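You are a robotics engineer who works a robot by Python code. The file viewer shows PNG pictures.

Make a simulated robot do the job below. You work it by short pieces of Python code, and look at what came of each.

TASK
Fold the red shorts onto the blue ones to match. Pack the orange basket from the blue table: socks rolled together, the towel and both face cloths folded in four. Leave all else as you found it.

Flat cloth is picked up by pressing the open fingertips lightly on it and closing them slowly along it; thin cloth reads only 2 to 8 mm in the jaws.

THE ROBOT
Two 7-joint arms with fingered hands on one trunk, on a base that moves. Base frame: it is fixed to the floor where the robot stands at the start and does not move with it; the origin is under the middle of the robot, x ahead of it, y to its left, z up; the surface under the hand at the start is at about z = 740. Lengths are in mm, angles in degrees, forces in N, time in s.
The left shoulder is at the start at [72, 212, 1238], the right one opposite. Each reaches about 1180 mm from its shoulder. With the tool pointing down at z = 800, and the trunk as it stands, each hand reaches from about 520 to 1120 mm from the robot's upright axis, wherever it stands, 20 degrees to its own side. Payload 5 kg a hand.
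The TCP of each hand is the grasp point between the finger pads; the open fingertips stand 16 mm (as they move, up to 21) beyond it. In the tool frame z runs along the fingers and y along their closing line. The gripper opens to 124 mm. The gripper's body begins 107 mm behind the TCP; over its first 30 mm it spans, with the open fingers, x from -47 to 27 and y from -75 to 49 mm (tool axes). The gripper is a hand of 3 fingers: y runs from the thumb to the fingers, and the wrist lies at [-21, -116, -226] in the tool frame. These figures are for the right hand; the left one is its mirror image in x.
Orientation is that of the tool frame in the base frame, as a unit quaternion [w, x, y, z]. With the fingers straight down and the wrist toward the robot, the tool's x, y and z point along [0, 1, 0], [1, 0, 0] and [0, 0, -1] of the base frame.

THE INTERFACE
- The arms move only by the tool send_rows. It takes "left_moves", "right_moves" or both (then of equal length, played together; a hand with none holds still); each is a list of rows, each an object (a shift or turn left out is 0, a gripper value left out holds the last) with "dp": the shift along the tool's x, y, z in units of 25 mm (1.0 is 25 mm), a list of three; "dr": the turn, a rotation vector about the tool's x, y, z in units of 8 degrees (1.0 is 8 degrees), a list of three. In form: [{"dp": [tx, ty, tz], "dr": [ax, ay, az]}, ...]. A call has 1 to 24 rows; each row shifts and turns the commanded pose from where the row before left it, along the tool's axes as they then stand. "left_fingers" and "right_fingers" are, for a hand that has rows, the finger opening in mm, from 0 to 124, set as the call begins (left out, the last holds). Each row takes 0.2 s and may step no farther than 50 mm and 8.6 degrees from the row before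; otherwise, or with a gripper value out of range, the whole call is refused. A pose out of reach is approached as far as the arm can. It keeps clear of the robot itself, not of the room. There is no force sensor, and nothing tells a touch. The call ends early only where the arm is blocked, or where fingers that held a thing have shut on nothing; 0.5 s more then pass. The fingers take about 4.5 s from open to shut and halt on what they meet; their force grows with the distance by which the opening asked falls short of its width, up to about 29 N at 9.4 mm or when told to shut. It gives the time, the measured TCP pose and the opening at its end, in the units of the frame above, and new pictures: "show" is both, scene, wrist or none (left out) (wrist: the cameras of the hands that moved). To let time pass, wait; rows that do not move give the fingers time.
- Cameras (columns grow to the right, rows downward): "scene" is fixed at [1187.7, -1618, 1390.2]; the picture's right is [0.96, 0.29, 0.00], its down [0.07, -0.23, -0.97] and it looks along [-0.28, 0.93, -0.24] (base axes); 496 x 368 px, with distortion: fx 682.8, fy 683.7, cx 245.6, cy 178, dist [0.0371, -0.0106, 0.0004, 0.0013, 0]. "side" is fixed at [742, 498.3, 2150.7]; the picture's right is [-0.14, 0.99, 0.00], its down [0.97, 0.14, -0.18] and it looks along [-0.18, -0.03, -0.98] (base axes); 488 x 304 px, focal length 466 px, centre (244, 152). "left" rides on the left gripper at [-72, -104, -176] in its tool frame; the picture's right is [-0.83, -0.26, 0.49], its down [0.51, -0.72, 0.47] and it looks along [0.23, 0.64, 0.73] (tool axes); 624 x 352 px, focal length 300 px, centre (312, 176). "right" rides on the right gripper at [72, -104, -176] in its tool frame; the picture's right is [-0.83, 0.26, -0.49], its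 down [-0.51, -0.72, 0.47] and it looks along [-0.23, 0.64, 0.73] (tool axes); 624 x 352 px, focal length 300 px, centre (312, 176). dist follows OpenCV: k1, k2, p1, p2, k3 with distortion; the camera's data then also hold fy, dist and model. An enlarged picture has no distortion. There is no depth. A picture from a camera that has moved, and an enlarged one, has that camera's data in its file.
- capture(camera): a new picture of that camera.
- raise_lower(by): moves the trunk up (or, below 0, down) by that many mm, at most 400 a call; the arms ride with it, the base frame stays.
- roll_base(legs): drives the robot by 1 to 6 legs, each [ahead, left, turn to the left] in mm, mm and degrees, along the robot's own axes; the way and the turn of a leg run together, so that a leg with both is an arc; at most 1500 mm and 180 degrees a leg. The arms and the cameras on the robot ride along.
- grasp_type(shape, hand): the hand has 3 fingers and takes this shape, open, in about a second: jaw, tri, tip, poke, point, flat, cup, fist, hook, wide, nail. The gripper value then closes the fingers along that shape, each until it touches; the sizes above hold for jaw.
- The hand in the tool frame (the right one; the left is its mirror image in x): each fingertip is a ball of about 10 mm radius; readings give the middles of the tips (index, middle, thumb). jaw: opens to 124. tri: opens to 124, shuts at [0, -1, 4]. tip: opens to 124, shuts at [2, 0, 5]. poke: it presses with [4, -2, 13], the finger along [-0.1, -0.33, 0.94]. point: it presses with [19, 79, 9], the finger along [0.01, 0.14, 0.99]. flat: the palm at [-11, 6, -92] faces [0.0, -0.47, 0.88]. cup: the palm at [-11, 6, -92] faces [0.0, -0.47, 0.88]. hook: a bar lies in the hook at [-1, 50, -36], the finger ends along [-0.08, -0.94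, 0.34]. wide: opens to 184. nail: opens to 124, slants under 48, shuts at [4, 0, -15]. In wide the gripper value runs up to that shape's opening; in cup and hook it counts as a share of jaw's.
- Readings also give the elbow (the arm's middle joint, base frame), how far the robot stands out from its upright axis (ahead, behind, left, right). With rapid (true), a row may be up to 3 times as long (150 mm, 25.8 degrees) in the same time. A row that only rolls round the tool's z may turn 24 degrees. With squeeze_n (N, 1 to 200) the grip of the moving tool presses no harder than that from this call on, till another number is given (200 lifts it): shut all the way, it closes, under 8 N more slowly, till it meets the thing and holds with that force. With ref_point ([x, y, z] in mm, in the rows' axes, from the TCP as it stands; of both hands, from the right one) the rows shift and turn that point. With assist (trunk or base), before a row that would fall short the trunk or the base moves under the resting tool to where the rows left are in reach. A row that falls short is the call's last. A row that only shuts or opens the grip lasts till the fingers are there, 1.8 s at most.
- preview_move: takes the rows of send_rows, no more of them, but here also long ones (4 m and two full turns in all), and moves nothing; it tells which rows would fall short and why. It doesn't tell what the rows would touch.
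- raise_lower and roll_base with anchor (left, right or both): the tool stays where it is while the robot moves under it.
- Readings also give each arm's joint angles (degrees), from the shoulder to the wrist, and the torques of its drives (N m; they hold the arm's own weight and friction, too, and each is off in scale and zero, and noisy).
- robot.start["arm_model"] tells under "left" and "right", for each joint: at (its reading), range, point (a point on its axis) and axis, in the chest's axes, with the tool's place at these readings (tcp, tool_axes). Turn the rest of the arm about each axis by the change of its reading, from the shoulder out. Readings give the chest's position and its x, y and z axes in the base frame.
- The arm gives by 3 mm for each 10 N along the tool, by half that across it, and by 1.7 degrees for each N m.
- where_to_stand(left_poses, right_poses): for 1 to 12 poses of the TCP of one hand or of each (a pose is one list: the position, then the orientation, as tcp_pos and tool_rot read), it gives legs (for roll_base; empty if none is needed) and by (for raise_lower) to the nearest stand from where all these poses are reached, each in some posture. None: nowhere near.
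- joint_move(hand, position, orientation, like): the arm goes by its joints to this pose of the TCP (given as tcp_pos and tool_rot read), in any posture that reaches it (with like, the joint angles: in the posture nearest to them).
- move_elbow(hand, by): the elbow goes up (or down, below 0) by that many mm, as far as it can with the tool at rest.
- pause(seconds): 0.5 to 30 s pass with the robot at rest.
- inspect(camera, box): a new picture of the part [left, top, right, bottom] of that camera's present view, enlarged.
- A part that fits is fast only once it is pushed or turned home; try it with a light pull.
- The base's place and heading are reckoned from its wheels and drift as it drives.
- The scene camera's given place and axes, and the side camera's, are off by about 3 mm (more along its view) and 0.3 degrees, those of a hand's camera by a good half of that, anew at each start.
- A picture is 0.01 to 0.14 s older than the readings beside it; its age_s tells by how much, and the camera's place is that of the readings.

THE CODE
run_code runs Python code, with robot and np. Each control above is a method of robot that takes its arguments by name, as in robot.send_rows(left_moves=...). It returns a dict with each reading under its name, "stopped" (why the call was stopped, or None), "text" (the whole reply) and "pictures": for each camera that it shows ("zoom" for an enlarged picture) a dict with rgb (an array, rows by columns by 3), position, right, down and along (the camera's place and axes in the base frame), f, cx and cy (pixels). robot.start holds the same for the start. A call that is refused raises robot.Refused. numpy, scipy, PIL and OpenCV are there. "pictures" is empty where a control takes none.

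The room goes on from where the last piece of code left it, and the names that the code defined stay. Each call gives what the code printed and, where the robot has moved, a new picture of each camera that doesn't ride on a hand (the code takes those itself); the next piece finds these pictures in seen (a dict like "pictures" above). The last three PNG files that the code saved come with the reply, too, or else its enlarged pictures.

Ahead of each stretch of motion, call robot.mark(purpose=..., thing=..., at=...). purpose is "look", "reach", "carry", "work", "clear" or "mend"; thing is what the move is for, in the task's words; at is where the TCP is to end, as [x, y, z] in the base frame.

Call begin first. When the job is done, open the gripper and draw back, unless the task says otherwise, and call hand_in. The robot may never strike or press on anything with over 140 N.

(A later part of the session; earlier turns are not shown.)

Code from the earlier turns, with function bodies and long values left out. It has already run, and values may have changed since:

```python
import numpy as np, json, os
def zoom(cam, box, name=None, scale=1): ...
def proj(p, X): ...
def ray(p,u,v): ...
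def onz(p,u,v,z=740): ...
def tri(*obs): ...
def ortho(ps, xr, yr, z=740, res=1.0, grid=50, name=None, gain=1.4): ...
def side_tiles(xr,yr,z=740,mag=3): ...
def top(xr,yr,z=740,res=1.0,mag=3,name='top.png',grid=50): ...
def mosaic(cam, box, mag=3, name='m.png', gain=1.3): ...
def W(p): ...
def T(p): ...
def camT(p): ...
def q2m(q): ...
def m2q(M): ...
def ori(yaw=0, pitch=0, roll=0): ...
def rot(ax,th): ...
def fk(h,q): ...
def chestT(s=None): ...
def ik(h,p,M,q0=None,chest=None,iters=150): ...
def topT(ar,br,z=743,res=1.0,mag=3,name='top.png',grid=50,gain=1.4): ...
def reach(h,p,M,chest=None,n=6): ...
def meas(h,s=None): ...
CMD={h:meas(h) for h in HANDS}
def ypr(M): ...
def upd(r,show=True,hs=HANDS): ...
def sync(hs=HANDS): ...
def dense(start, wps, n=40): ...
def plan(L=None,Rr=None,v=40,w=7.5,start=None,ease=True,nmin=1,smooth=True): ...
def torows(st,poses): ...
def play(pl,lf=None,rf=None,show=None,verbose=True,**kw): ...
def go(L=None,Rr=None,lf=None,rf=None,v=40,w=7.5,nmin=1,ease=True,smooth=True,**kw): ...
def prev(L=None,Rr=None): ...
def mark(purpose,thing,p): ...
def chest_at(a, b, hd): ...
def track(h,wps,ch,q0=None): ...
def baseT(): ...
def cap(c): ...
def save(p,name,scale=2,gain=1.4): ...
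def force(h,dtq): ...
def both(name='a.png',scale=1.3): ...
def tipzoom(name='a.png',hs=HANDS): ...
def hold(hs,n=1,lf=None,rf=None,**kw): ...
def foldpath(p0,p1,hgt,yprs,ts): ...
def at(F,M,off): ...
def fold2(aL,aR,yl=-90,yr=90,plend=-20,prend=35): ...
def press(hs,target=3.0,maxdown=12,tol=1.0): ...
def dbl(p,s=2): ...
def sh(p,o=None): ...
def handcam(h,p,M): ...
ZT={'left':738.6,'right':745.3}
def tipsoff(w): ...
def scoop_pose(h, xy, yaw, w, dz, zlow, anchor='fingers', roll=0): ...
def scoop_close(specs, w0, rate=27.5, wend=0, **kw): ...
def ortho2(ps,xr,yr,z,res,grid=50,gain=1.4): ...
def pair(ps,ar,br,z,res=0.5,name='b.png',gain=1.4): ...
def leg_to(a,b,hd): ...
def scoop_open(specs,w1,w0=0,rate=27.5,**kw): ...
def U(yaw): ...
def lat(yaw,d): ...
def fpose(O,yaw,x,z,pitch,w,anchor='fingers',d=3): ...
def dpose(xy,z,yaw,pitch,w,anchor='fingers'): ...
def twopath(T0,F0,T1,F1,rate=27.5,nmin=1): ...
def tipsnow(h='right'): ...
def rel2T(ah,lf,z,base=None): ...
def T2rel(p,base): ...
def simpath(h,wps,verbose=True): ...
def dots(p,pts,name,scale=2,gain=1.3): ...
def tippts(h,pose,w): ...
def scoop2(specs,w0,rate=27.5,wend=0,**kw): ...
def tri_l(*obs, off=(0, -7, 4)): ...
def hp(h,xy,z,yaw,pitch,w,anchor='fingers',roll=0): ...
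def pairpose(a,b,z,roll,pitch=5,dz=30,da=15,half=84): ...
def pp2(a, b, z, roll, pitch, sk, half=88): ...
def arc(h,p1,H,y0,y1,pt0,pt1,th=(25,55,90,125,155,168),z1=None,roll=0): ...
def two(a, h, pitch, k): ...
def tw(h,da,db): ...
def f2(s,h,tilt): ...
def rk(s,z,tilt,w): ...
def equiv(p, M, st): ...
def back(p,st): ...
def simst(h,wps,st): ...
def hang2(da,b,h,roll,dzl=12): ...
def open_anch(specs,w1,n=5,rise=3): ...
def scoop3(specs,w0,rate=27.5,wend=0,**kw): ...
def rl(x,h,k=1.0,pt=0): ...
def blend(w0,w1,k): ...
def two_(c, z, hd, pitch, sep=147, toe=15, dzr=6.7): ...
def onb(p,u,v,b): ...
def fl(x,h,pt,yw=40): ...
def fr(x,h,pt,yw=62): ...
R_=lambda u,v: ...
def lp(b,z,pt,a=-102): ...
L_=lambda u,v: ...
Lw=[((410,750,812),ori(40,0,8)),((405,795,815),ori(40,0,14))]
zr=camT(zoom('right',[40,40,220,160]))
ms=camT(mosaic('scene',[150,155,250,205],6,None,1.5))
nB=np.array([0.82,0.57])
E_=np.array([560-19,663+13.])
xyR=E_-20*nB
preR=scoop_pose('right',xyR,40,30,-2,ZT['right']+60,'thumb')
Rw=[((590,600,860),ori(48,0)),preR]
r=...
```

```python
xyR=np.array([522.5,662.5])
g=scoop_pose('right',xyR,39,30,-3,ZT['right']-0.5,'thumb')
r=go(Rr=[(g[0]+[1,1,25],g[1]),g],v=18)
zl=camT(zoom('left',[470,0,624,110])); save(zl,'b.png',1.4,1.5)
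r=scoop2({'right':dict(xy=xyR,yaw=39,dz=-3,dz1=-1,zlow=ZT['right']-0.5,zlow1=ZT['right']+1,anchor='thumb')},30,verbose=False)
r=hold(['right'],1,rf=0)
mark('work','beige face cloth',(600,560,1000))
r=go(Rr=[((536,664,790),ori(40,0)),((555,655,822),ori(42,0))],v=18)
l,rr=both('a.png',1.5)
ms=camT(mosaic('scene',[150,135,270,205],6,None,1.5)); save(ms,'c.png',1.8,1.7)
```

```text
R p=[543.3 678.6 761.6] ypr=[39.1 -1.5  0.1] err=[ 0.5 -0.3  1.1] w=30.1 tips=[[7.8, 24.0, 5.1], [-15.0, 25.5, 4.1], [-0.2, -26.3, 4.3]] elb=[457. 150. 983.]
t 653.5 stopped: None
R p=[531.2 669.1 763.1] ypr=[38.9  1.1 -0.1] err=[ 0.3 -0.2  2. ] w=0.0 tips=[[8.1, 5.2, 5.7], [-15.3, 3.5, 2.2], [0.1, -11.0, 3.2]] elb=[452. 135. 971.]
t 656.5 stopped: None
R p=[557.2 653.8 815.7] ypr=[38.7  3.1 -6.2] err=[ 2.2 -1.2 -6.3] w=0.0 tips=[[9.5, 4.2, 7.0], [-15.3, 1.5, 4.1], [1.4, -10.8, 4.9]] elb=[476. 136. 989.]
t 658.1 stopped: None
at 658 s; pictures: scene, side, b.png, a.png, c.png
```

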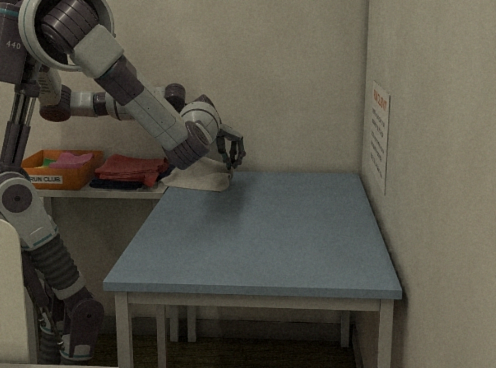

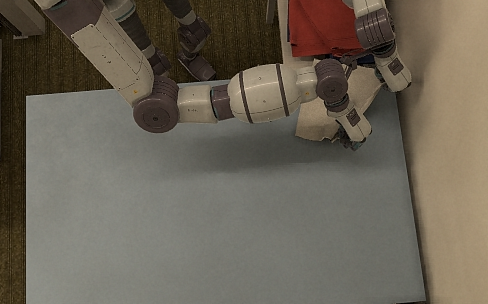

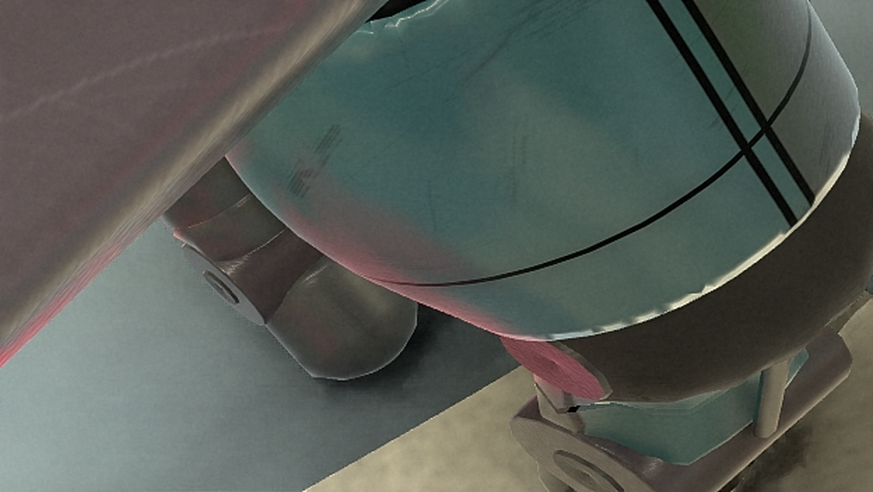

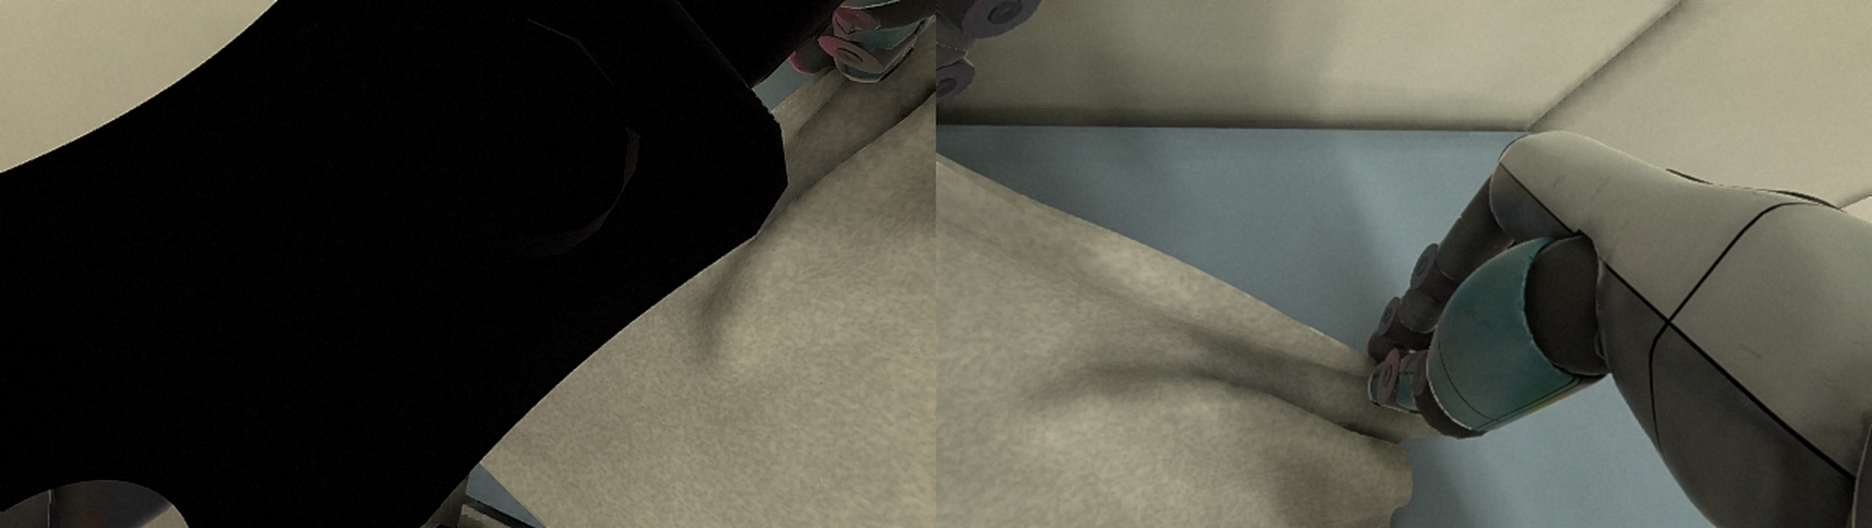

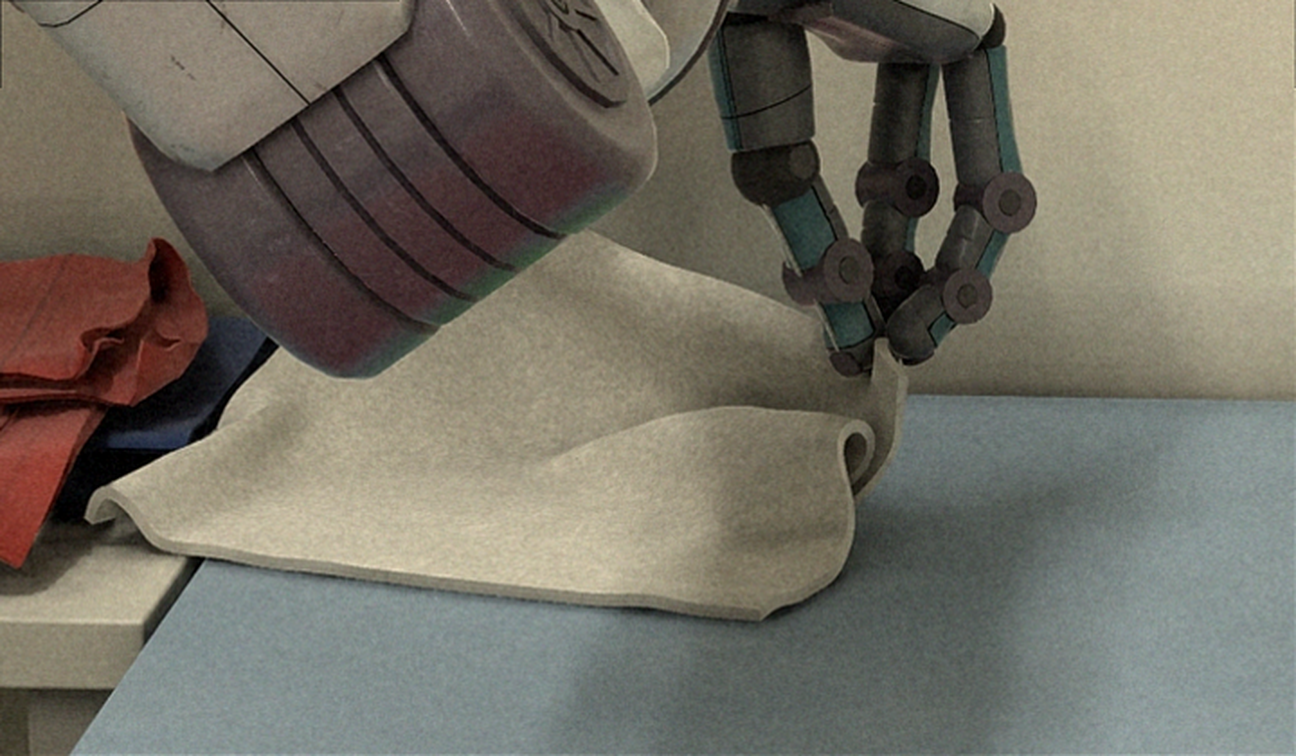

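```python
def campos(h,pose):
    s=1 if h=='right' else -1
    return pose[0]+pose[1]@np.array([72*s,-104,-176.])
print(campos('left',meas('left')).round(),campos('right',meas('right')).round(), meas('left')[0]-CMD['left'][0])
Lw=[((409,786,822),ori(30,0,2))]; Rw=[((557,654,812),ori(50,0,0))]
print(campos('left',(np.array(Lw[0][0],float),Lw[0][1])).round(),campos('right',(np.array(Rw[0][0],float),Rw[0][1])).round())
mark('mend','beige face cloth',Rw[0][0])
r=go(L=Lw,Rr=Rw,v=12,w=5)
l,rr=both('a.png',1.5)
```

```text
[400. 642. 986.] [412. 654. 977.] [ 4.6 -6.8 11.2]
[358. 666. 995.] [435. 621. 988.]
L p=[409.5 784.1 822.7] ypr=[30.   0.1  2. ] err=[ 0.5 -1.9  0.7] w=0.0 tips=[[-9.0, 6.3, 6.1], [17.8, -0.1, 4.2], [-1.0, -14.0, 3.8]] elb=[-132.  649. 1055.]
R p=[556.7 653.6 812.9] ypr=[50.  -0.2 -0.2] err=[-0.3 -0.4  0.9] w=0.0 tips=[[9.5, 4.2, 7.0], [-15.3, 1.5, 4.1], [1.0, -11.0, 3.9]] elb=[497. 112. 992.]
t 659.7 stopped: None
at 660 s; pictures: scene, side, a.png
```

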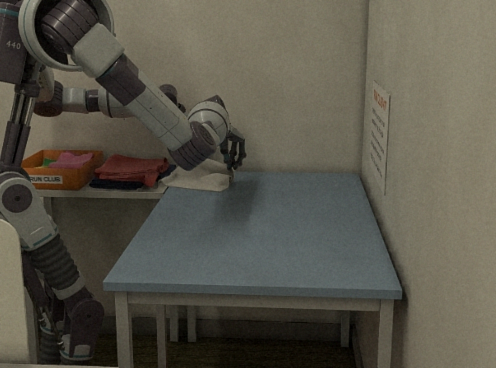

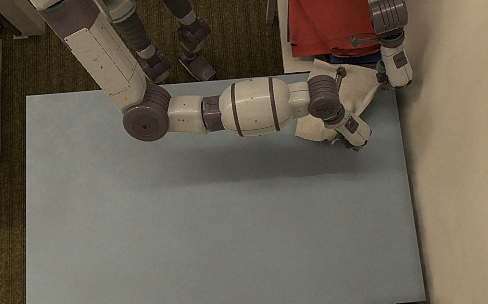

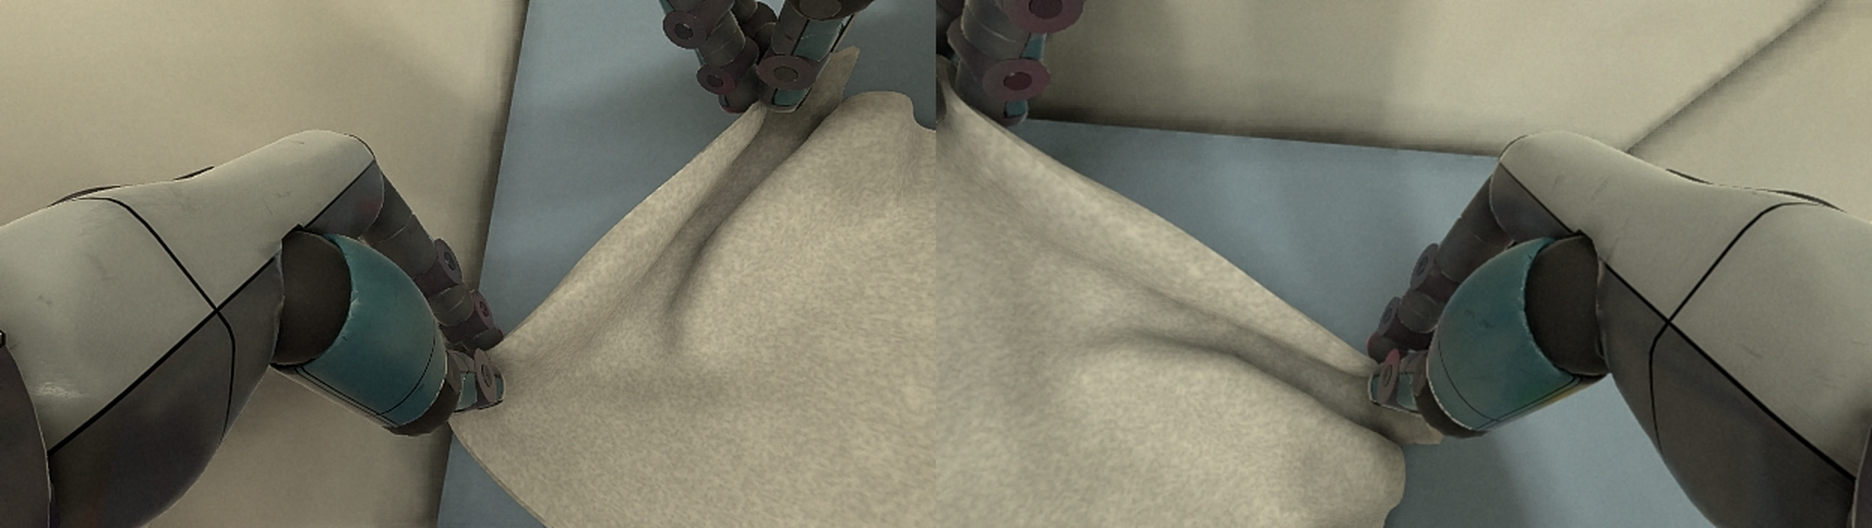

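```python
def camgap(Lw,Rw):
    pl=plan(Lw,Rw,v=20,w=4)
    d=[np.linalg.norm(campos('left',a)-campos('right',b)) for a,b in zip(pl['left'],pl['right'])]
    return round(min(d))
def bp(c,z,hd,pitch,sep=198,toe=12): return two_(c,z,hd,pitch,sep,toe)
Wp=[bp((492,705),890,41,3),bp((540,665),985,41,8),bp((660,620),1045,40,14),bp((790,580),1040,40,16)]
Lw=[w[0] for w in Wp]; Rw=[w[1] for w in Wp]
print('gap',camgap(Lw,Rw)); o=simpath('left',Lw); r=prev(Lw,Rw)
if 'short' not in r['text'] and camgap(Lw,Rw)>70:
    mark('work','beige face cloth',(530,490,760))
    r=go(L=Lw,Rr=Rw,v=26)
    robot.pause(seconds=0.5)
    l,rr=both('a.png',1.5)
    ms=camT(mosaic('scene',[215,85,345,215],4,None,1.5)); save(ms,'c.png',1.6,1.7)
```

```text
gap 91
left maxerr 0 elbow max b 670 min z 1061 end elbow [ 157.  616. 1070.] q [ 67.  21. -44.  91.  18. -71.  34.]
every row is in reach
left fingertips at the last pose, as now bent (base frame): [[572.0, 800.0, 1036.0], [549.0, 816.0, 1038.0], [552.0, 793.0, 1033.0]]
right fingertips at the last pose, as now bent (base frame): [[713.0, 692.0, 1043.0], [733.0, 679.0, 1046.0], [715.0, 674.0, 1041.0]]
L p=[ 727.2  653.8 1041.4] ypr=[27.6 15.7  3.7] err=[ 0.8 -2.1  1.4] w=0.0 tips=[[-9.0, 6.3, 6.1], [17.8, 0.8, 3.6], [-0.2, -13.1, 3.7]] elb=[ 158.  616. 1073.]
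R p=[ 853.   504.  1047.7] ypr=[52.2 15.4 -3.5] err=[-0.6 -0.1  1. ] w=0.0 tips=[[9.5, 4.2, 7.0], [-15.3, 1.5, 4.1], [1.0, -11.0, 3.9]] elb=[ 626.  -36. 1093.]
t 664.2 stopped: None
at 668 s; pictures: scene, side, a.png, c.png
```

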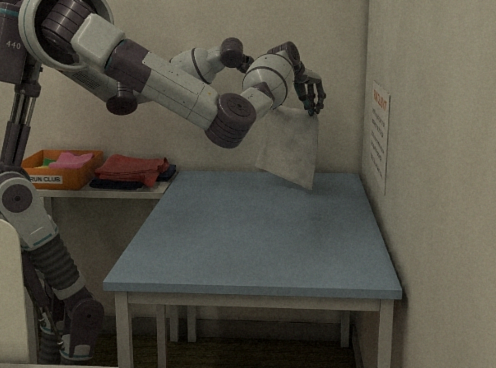

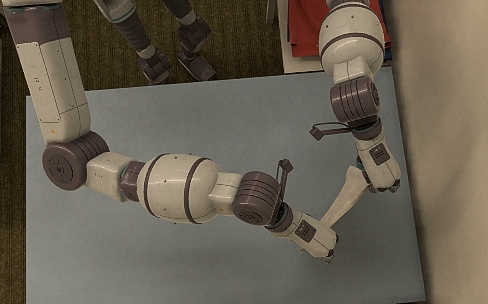

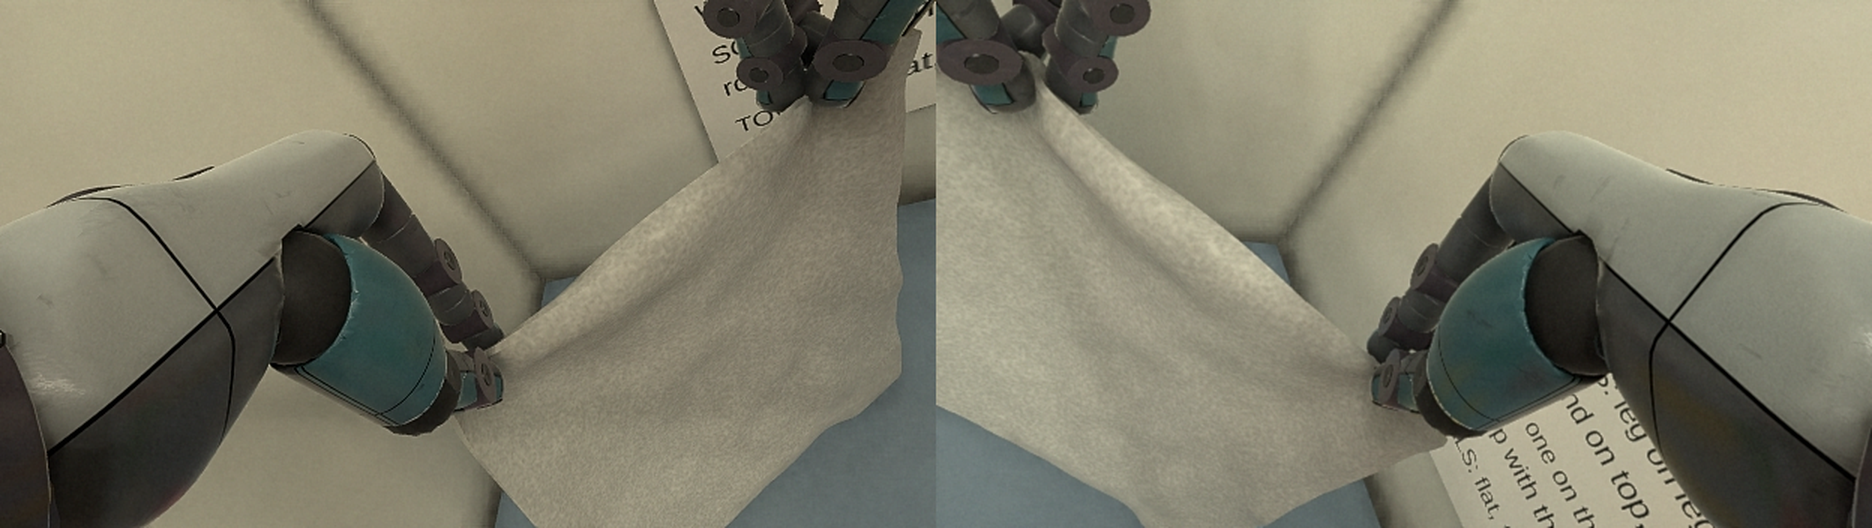

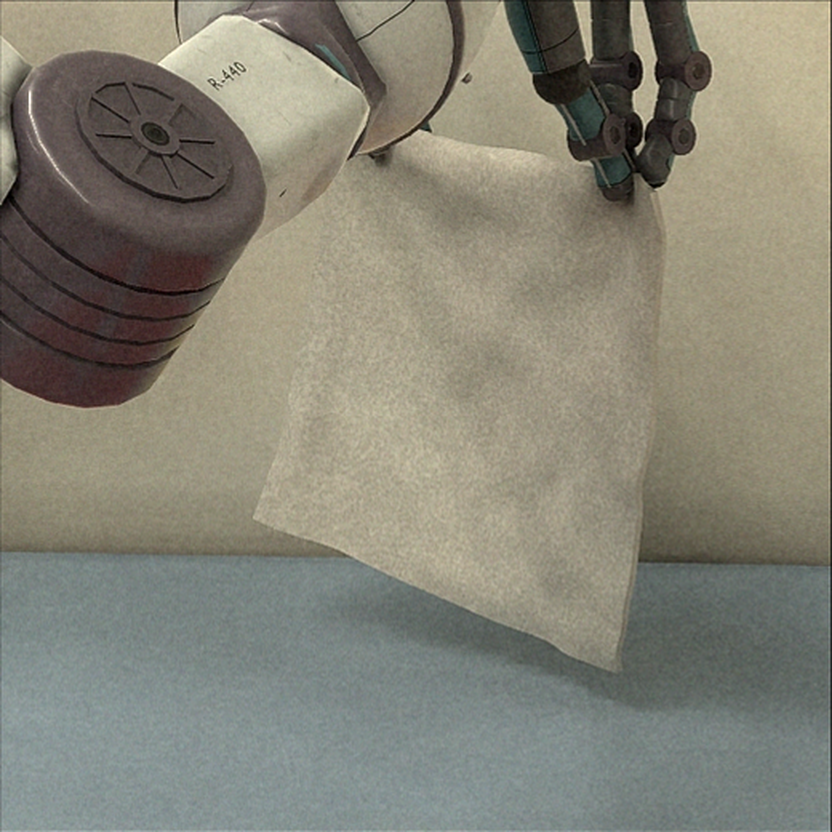

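```python
k=ms['rgb'].shape[1]/832
print('D',tri((ms,620*k,672*k),(l,900/1.5,372/1.5)))
f4=np.array([0.766,0.643]); l4=np.array([-0.643,0.766]); c4=np.array([790,580.])
def bl(x,h,pt,yw=28): return ((*(c4+97*l4+x*f4),ZT['left']+h),ori(yw,pt))
def br(x,h,pt,yw=52): return ((*(c4-97*l4+x*f4),ZT['right']+h),ori(yw,pt))
Lw=[bl(2,250,15),bl(0,226,14),bl(-45,203,12),bl(-100,155,8),bl(-160,95,2),bl(-208,46,-6),bl(-240,22,-12)]
Rw=[br(2,285,15),br(0,263,14),br(-52,239,12),br(-112,190,8),br(-180,125,2),br(-240,63,-6),br(-278,22,-12)]
print('gap',camgap(Lw,Rw)); r=prev(Lw[::2],Rw[::2])
if 'short' not in r['text']:
    r=go(L=Lw[:2],Rr=Rw[:2],v=18,verbose=False)
    r=go(L=Lw[2:],Rr=Rw[2:],v=24)
    l,rr=both('a.png',1.5)
    ps,raw=topT((480,940),(270,730),z=748,res=0.5,mag=4,name='b.png')
    ms=camT(mosaic('scene',[195,155,335,225],6,None,1.5)); save(ms,'c.png',1.6,1.7)
```

```text
D (array([864.5, 493.2, 761.3]), [3.4719523098378664, 3.47195230983765])
gap 89
every row is in reach
left fingertips at the last pose, as now bent (base frame): [[427.0, 605.0, 754.0], [406.0, 623.0, 757.0], [408.0, 599.0, 760.0]]
right fingertips at the last pose, as now bent (base frame): [[543.0, 469.0, 761.0], [564.0, 457.0, 765.0], [545.0, 452.0, 766.0]]
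L p=[544.3 497.9 760.5] ypr=[ 28.2 -12.   -0.2] err=[ 0.5 -2.1 -0.1] w=0.0 tips=[[-9.2, 5.6, 6.3], [18.2, 0.4, 4.1], [-0.4, -14.2, 5.3]] elb=[ 41. 558. 963.]
R p=[639.7 327.2 767.7] ypr=[ 51.7 -11.7  -0.2] err=[0.3 0.2 0.4] w=0.0 tips=[[8.7, 4.4, 6.3], [-15.0, 0.8, 3.0], [1.0, -11.0, 3.9]] elb=[ 541. -175. 1006.]
t 673.6 stopped: None
at 674 s; pictures: scene, side, a.png, b.png, c.png
```

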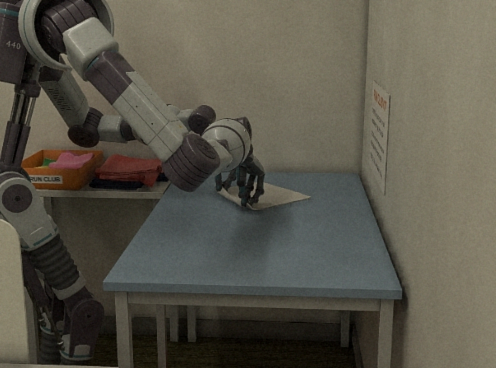

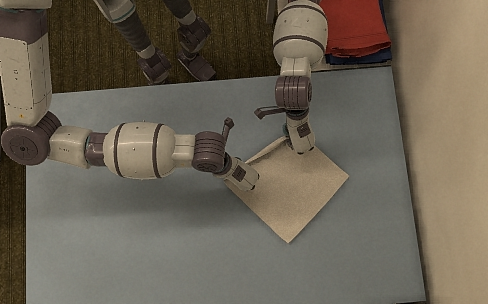

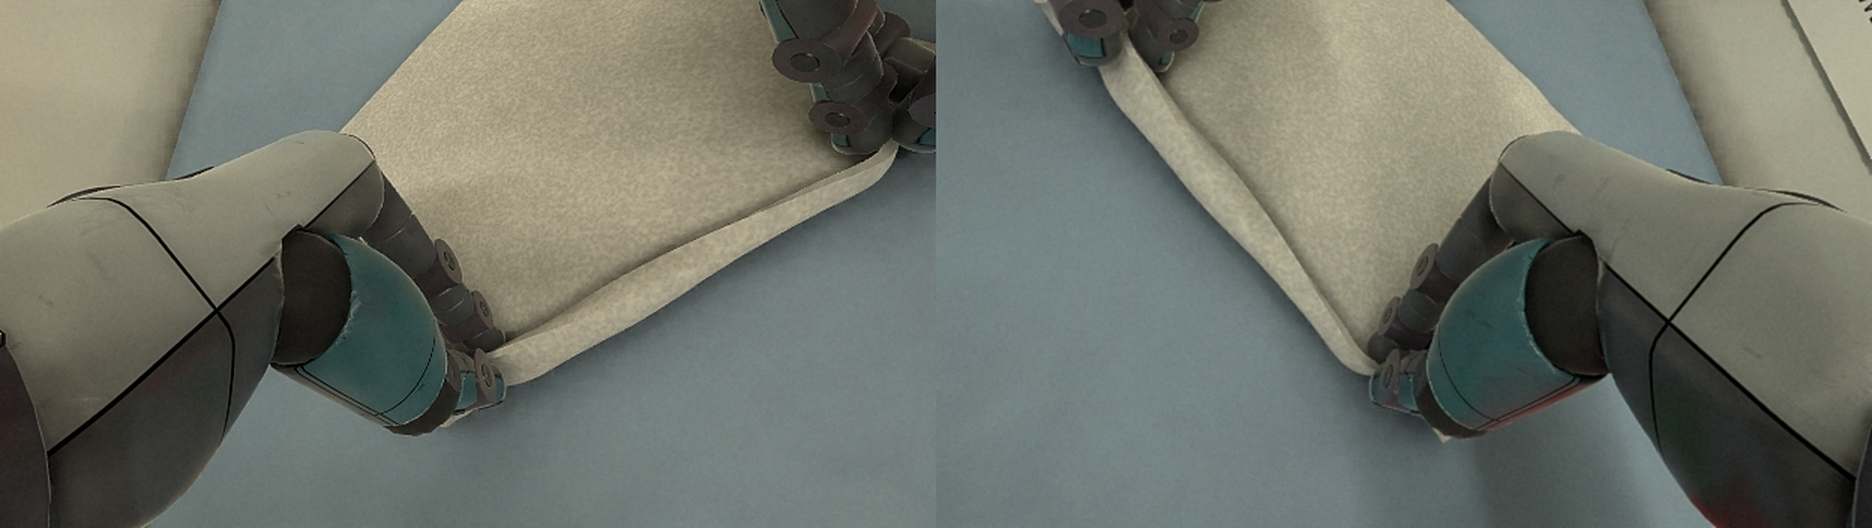

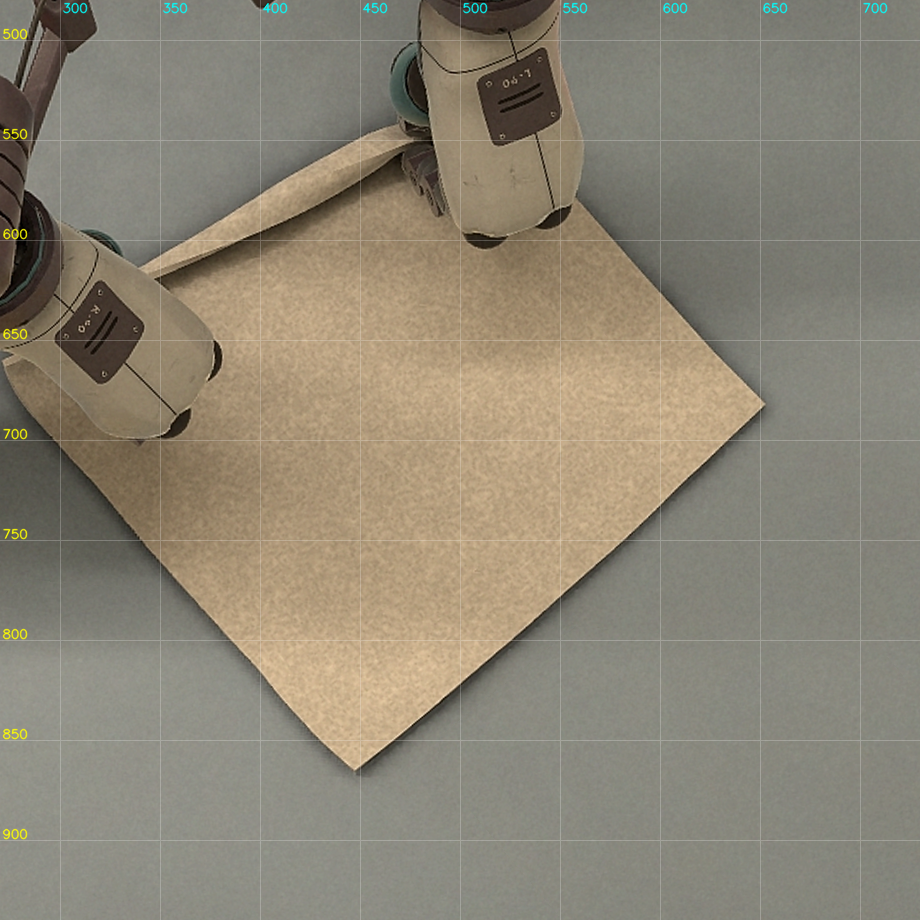

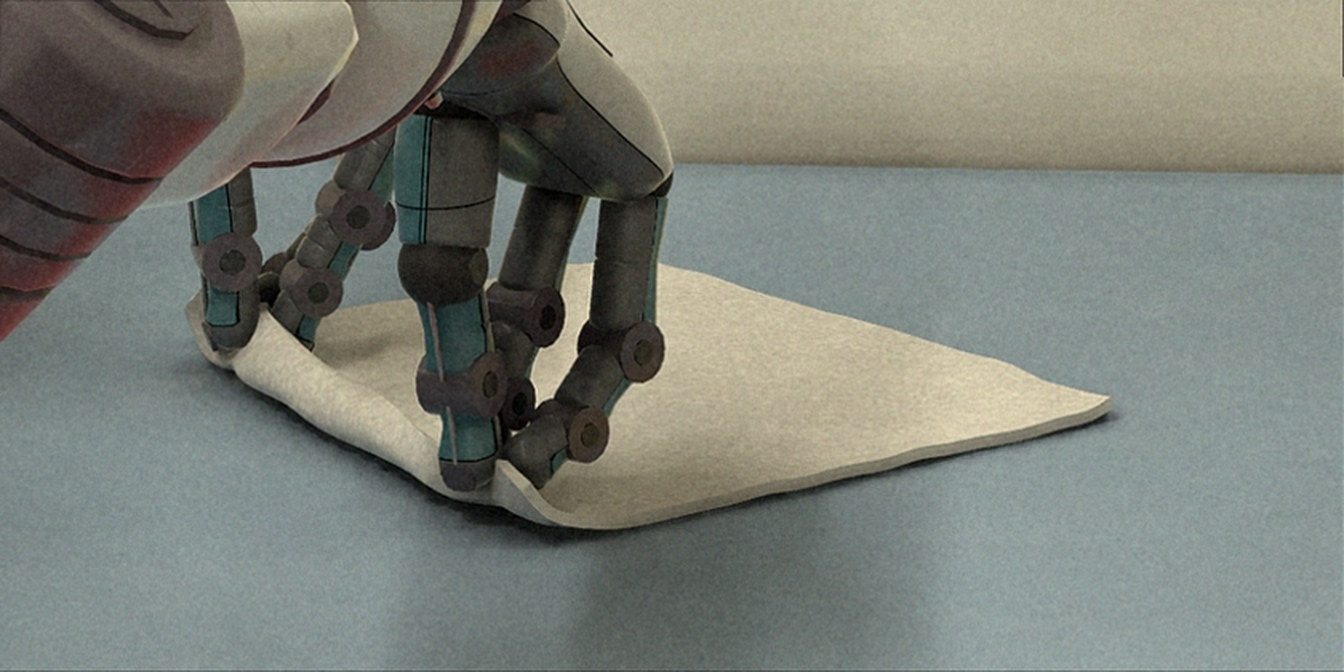

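```python
f5=np.array([0.746,0.666]); rg5=np.array([0.666,-0.746])
pL0=CMD['left'][0][:2].copy(); pR0=CMD['right'][0][:2].copy()
def fl(x,h,pt,yw=30): return ((*(pL0+(x+75)*f5),ZT['left']+h),ori(yw,pt))
def fr(x,h,pt,yw=53): return ((*(pR0+(x+113)*f5),ZT['right']+h),ori(yw,pt))
Lw=[fl(-60,56,-8),fl(-32,90,-3),fl(-3,104,2)]; Rw=[fr(-90,70,-8),fr(-46,120,-3),fr(-3,139,0)]
print('gap',camgap(Lw,Rw))
mark('work','beige face cloth',fl(75,30,20)[0])
r=go(L=Lw,Rr=Rw,v=24)
l,rr=both('a.png',1.5)
pair([l,rr],[620,900],[400,720],[ZT['left']+4,ZT['right']+4],0.45,'b.png')
```

```text
gap 90
L p=[598.  546.3 842.8] ypr=[30.1  1.7  0.1] err=[ 0.5 -1.7  0.2] w=0.0 tips=[[-8.6, 6.3, 6.8], [18.2, 0.4, 4.1], [-1.0, -13.3, 4.7]] elb=[ 53. 577. 981.]
R p=[721.  399.7 885.1] ypr=[52.8 -0.1 -0. ] err=[-0.5 -0.5  0.8] w=0.0 tips=[[8.7, 4.4, 6.3], [-14.7, 2.4, 2.9], [1.0, -11.0, 3.9]] elb=[ 578. -131. 1034.]
t 675.7 stopped: None
at 676 s; pictures: scene, side, a.png, b.png
```

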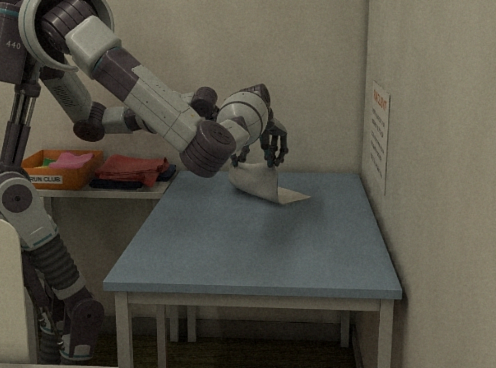

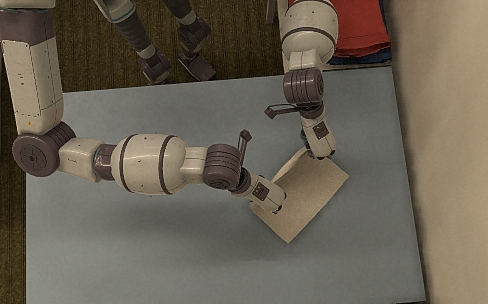

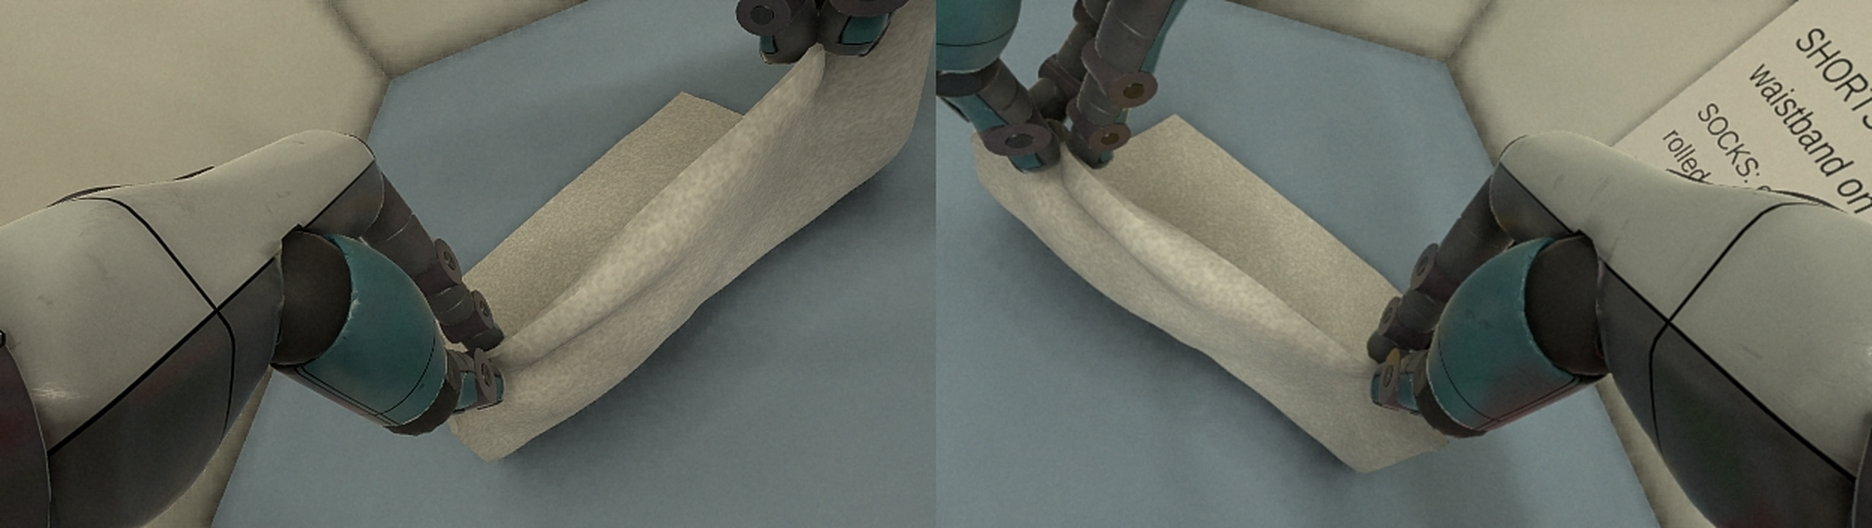

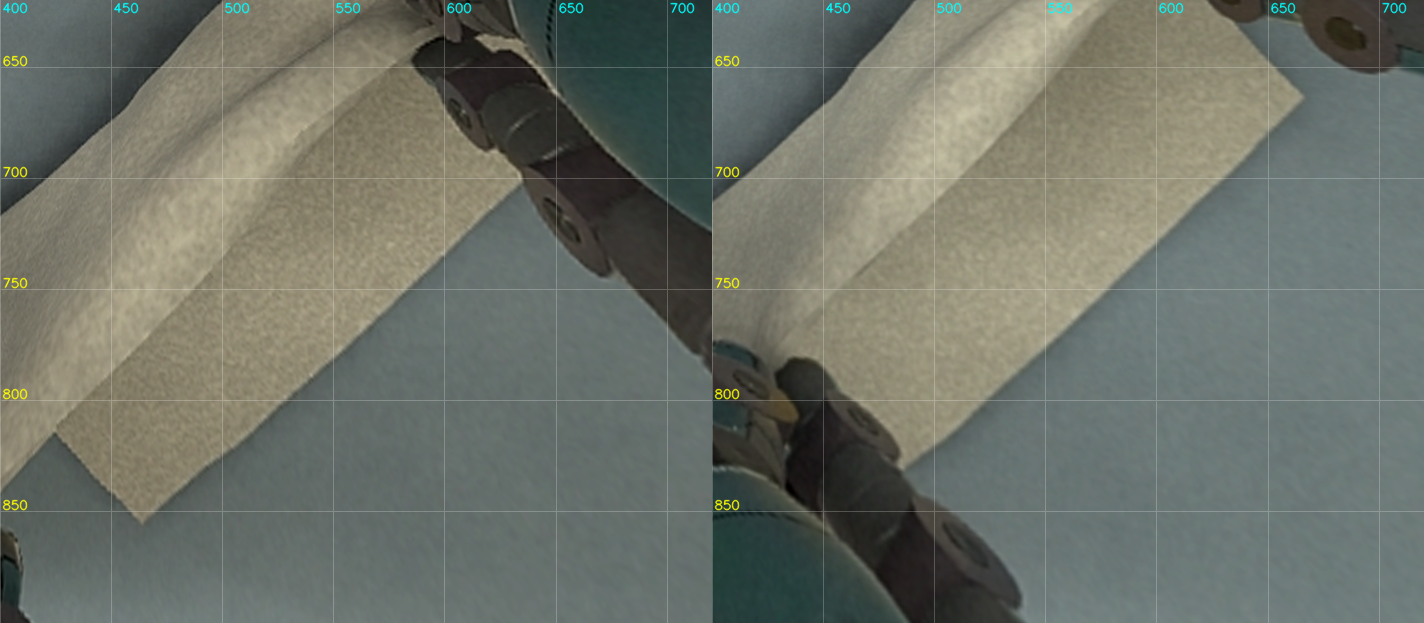

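```python
Lw=[fl(28,88,8),fl(58,58,16),fl(84,30,22)]; Rw=[fr(38,112,2),fr(78,70,4),fr(108,30,5)]
print('gap',camgap(Lw,Rw))
r=go(L=Lw,Rr=Rw,v=22)
l,rr=both('a.png',1.5)
ps,raw=topT((540,900),(330,690),z=750,res=0.4,mag=5,name='b.png')
ms=camT(mosaic('scene',[215,160,325,220],6,None,1.5)); save(ms,'c.png',1.9,1.7)
```

```text
gap 106
L p=[662.3 604.8 769.6] ypr=[29.7 22.   0.1] err=[-0.1 -1.1  1. ] w=0.0 tips=[[-8.6, 6.3, 6.8], [18.2, 0.8, 4.1], [-1.7, -13.0, 3.7]] elb=[ 43. 540. 950.]
R p=[804.2 473.6 776.9] ypr=[52.9  4.9 -0.1] err=[-0.1 -0.5  1.6] w=0.0 tips=[[8.7, 4.4, 6.3], [-14.7, 2.4, 2.9], [1.0, -11.0, 3.9]] elb=[ 563.  -53. 1008.]
t 678.4 stopped: None
at 678 s; pictures: scene, side, a.png, b.png, c.png
```

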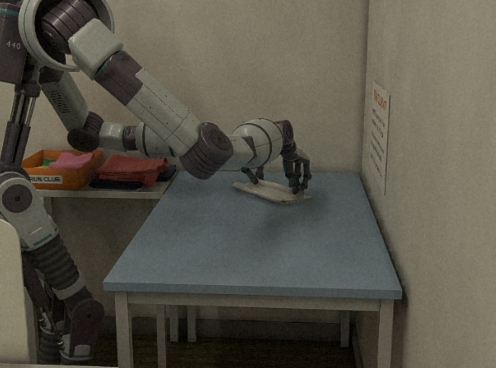

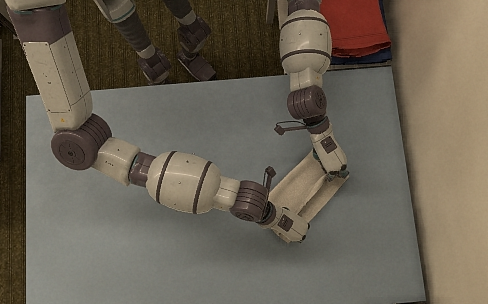

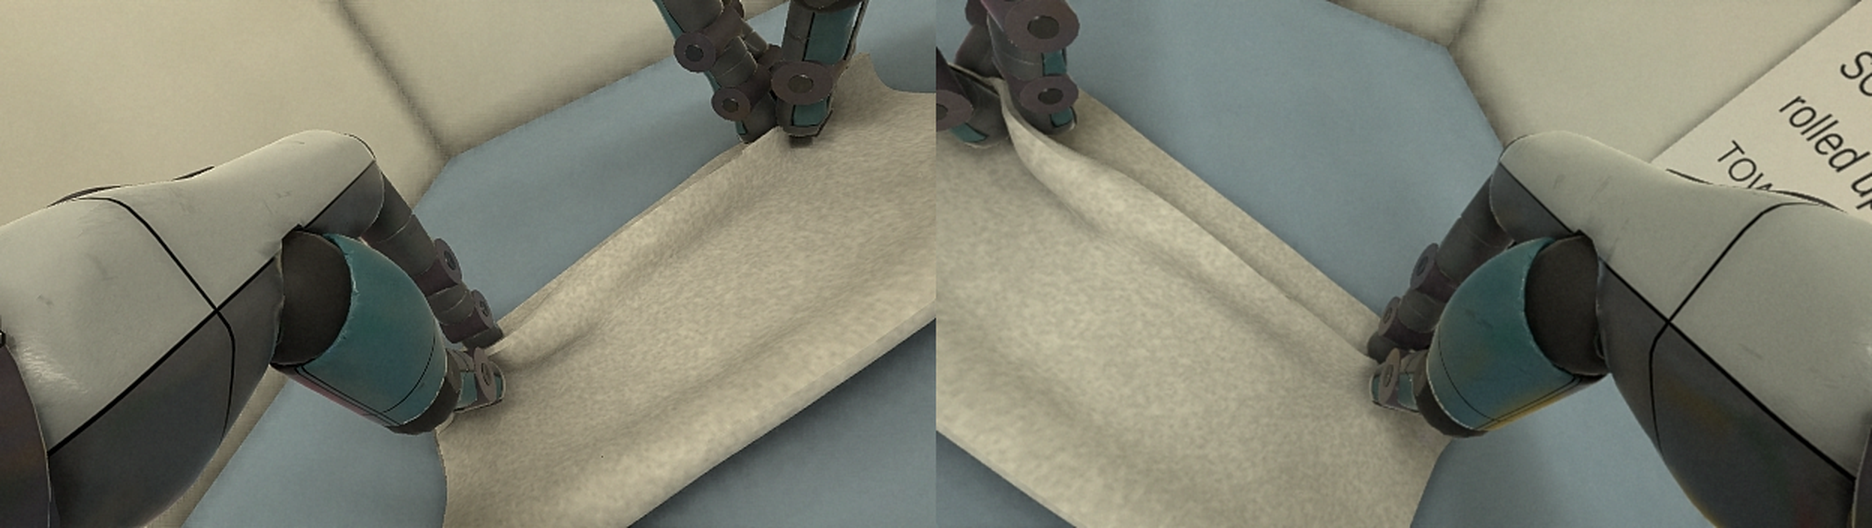

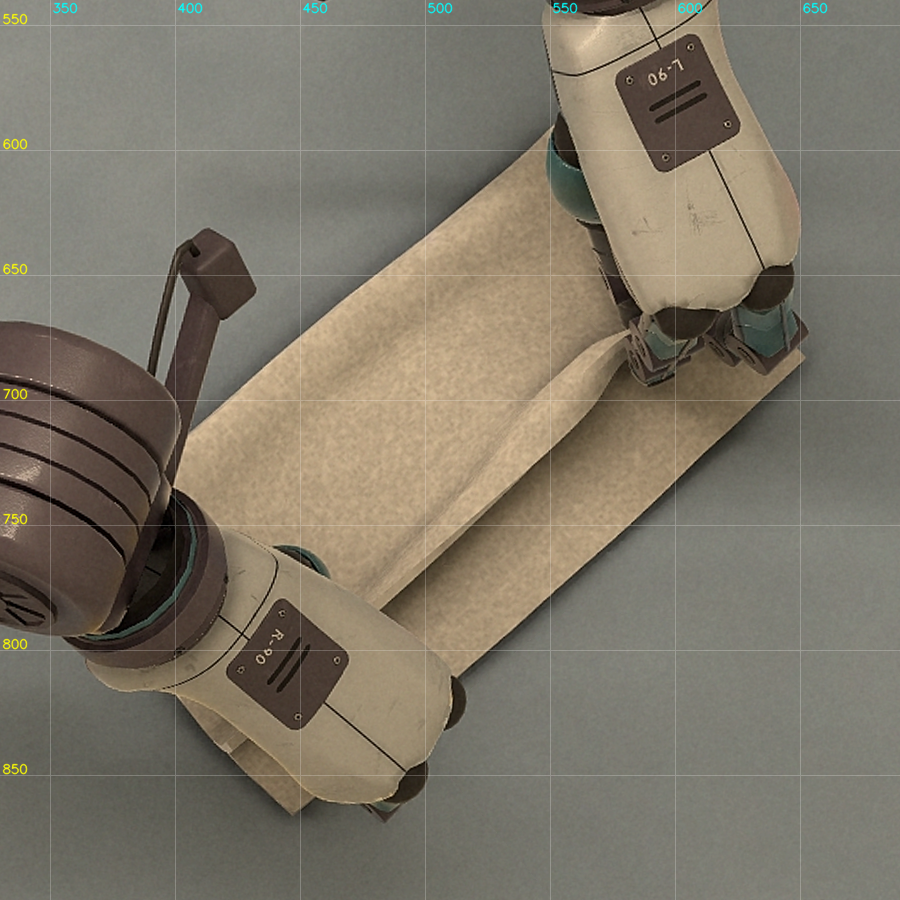

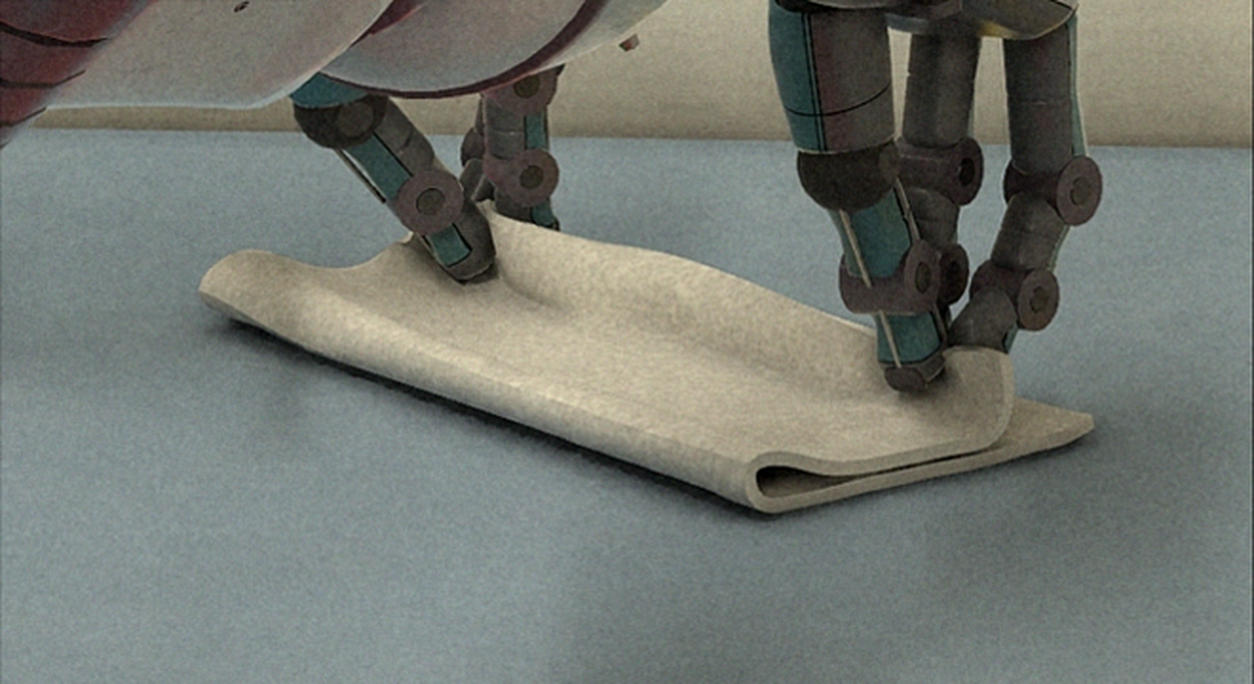

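```python
r=go(L=[fl(87,36,26)],Rr=[fr(116,30,3)],v=8,verbose=False)
mark('clear','beige face cloth',fl(87,70,22)[0])
r=open_anch({'left':'thumb','right':'thumb'},36,n=6,rise=14)
l,rr=both('a.png',1.5)
ms=camT(mosaic('scene',[215,160,325,220],6,None,1.5)); save(ms,'c.png',1.9,1.7)
```

```text
at 681 s; pictures: scene, side, a.png, c.png
```

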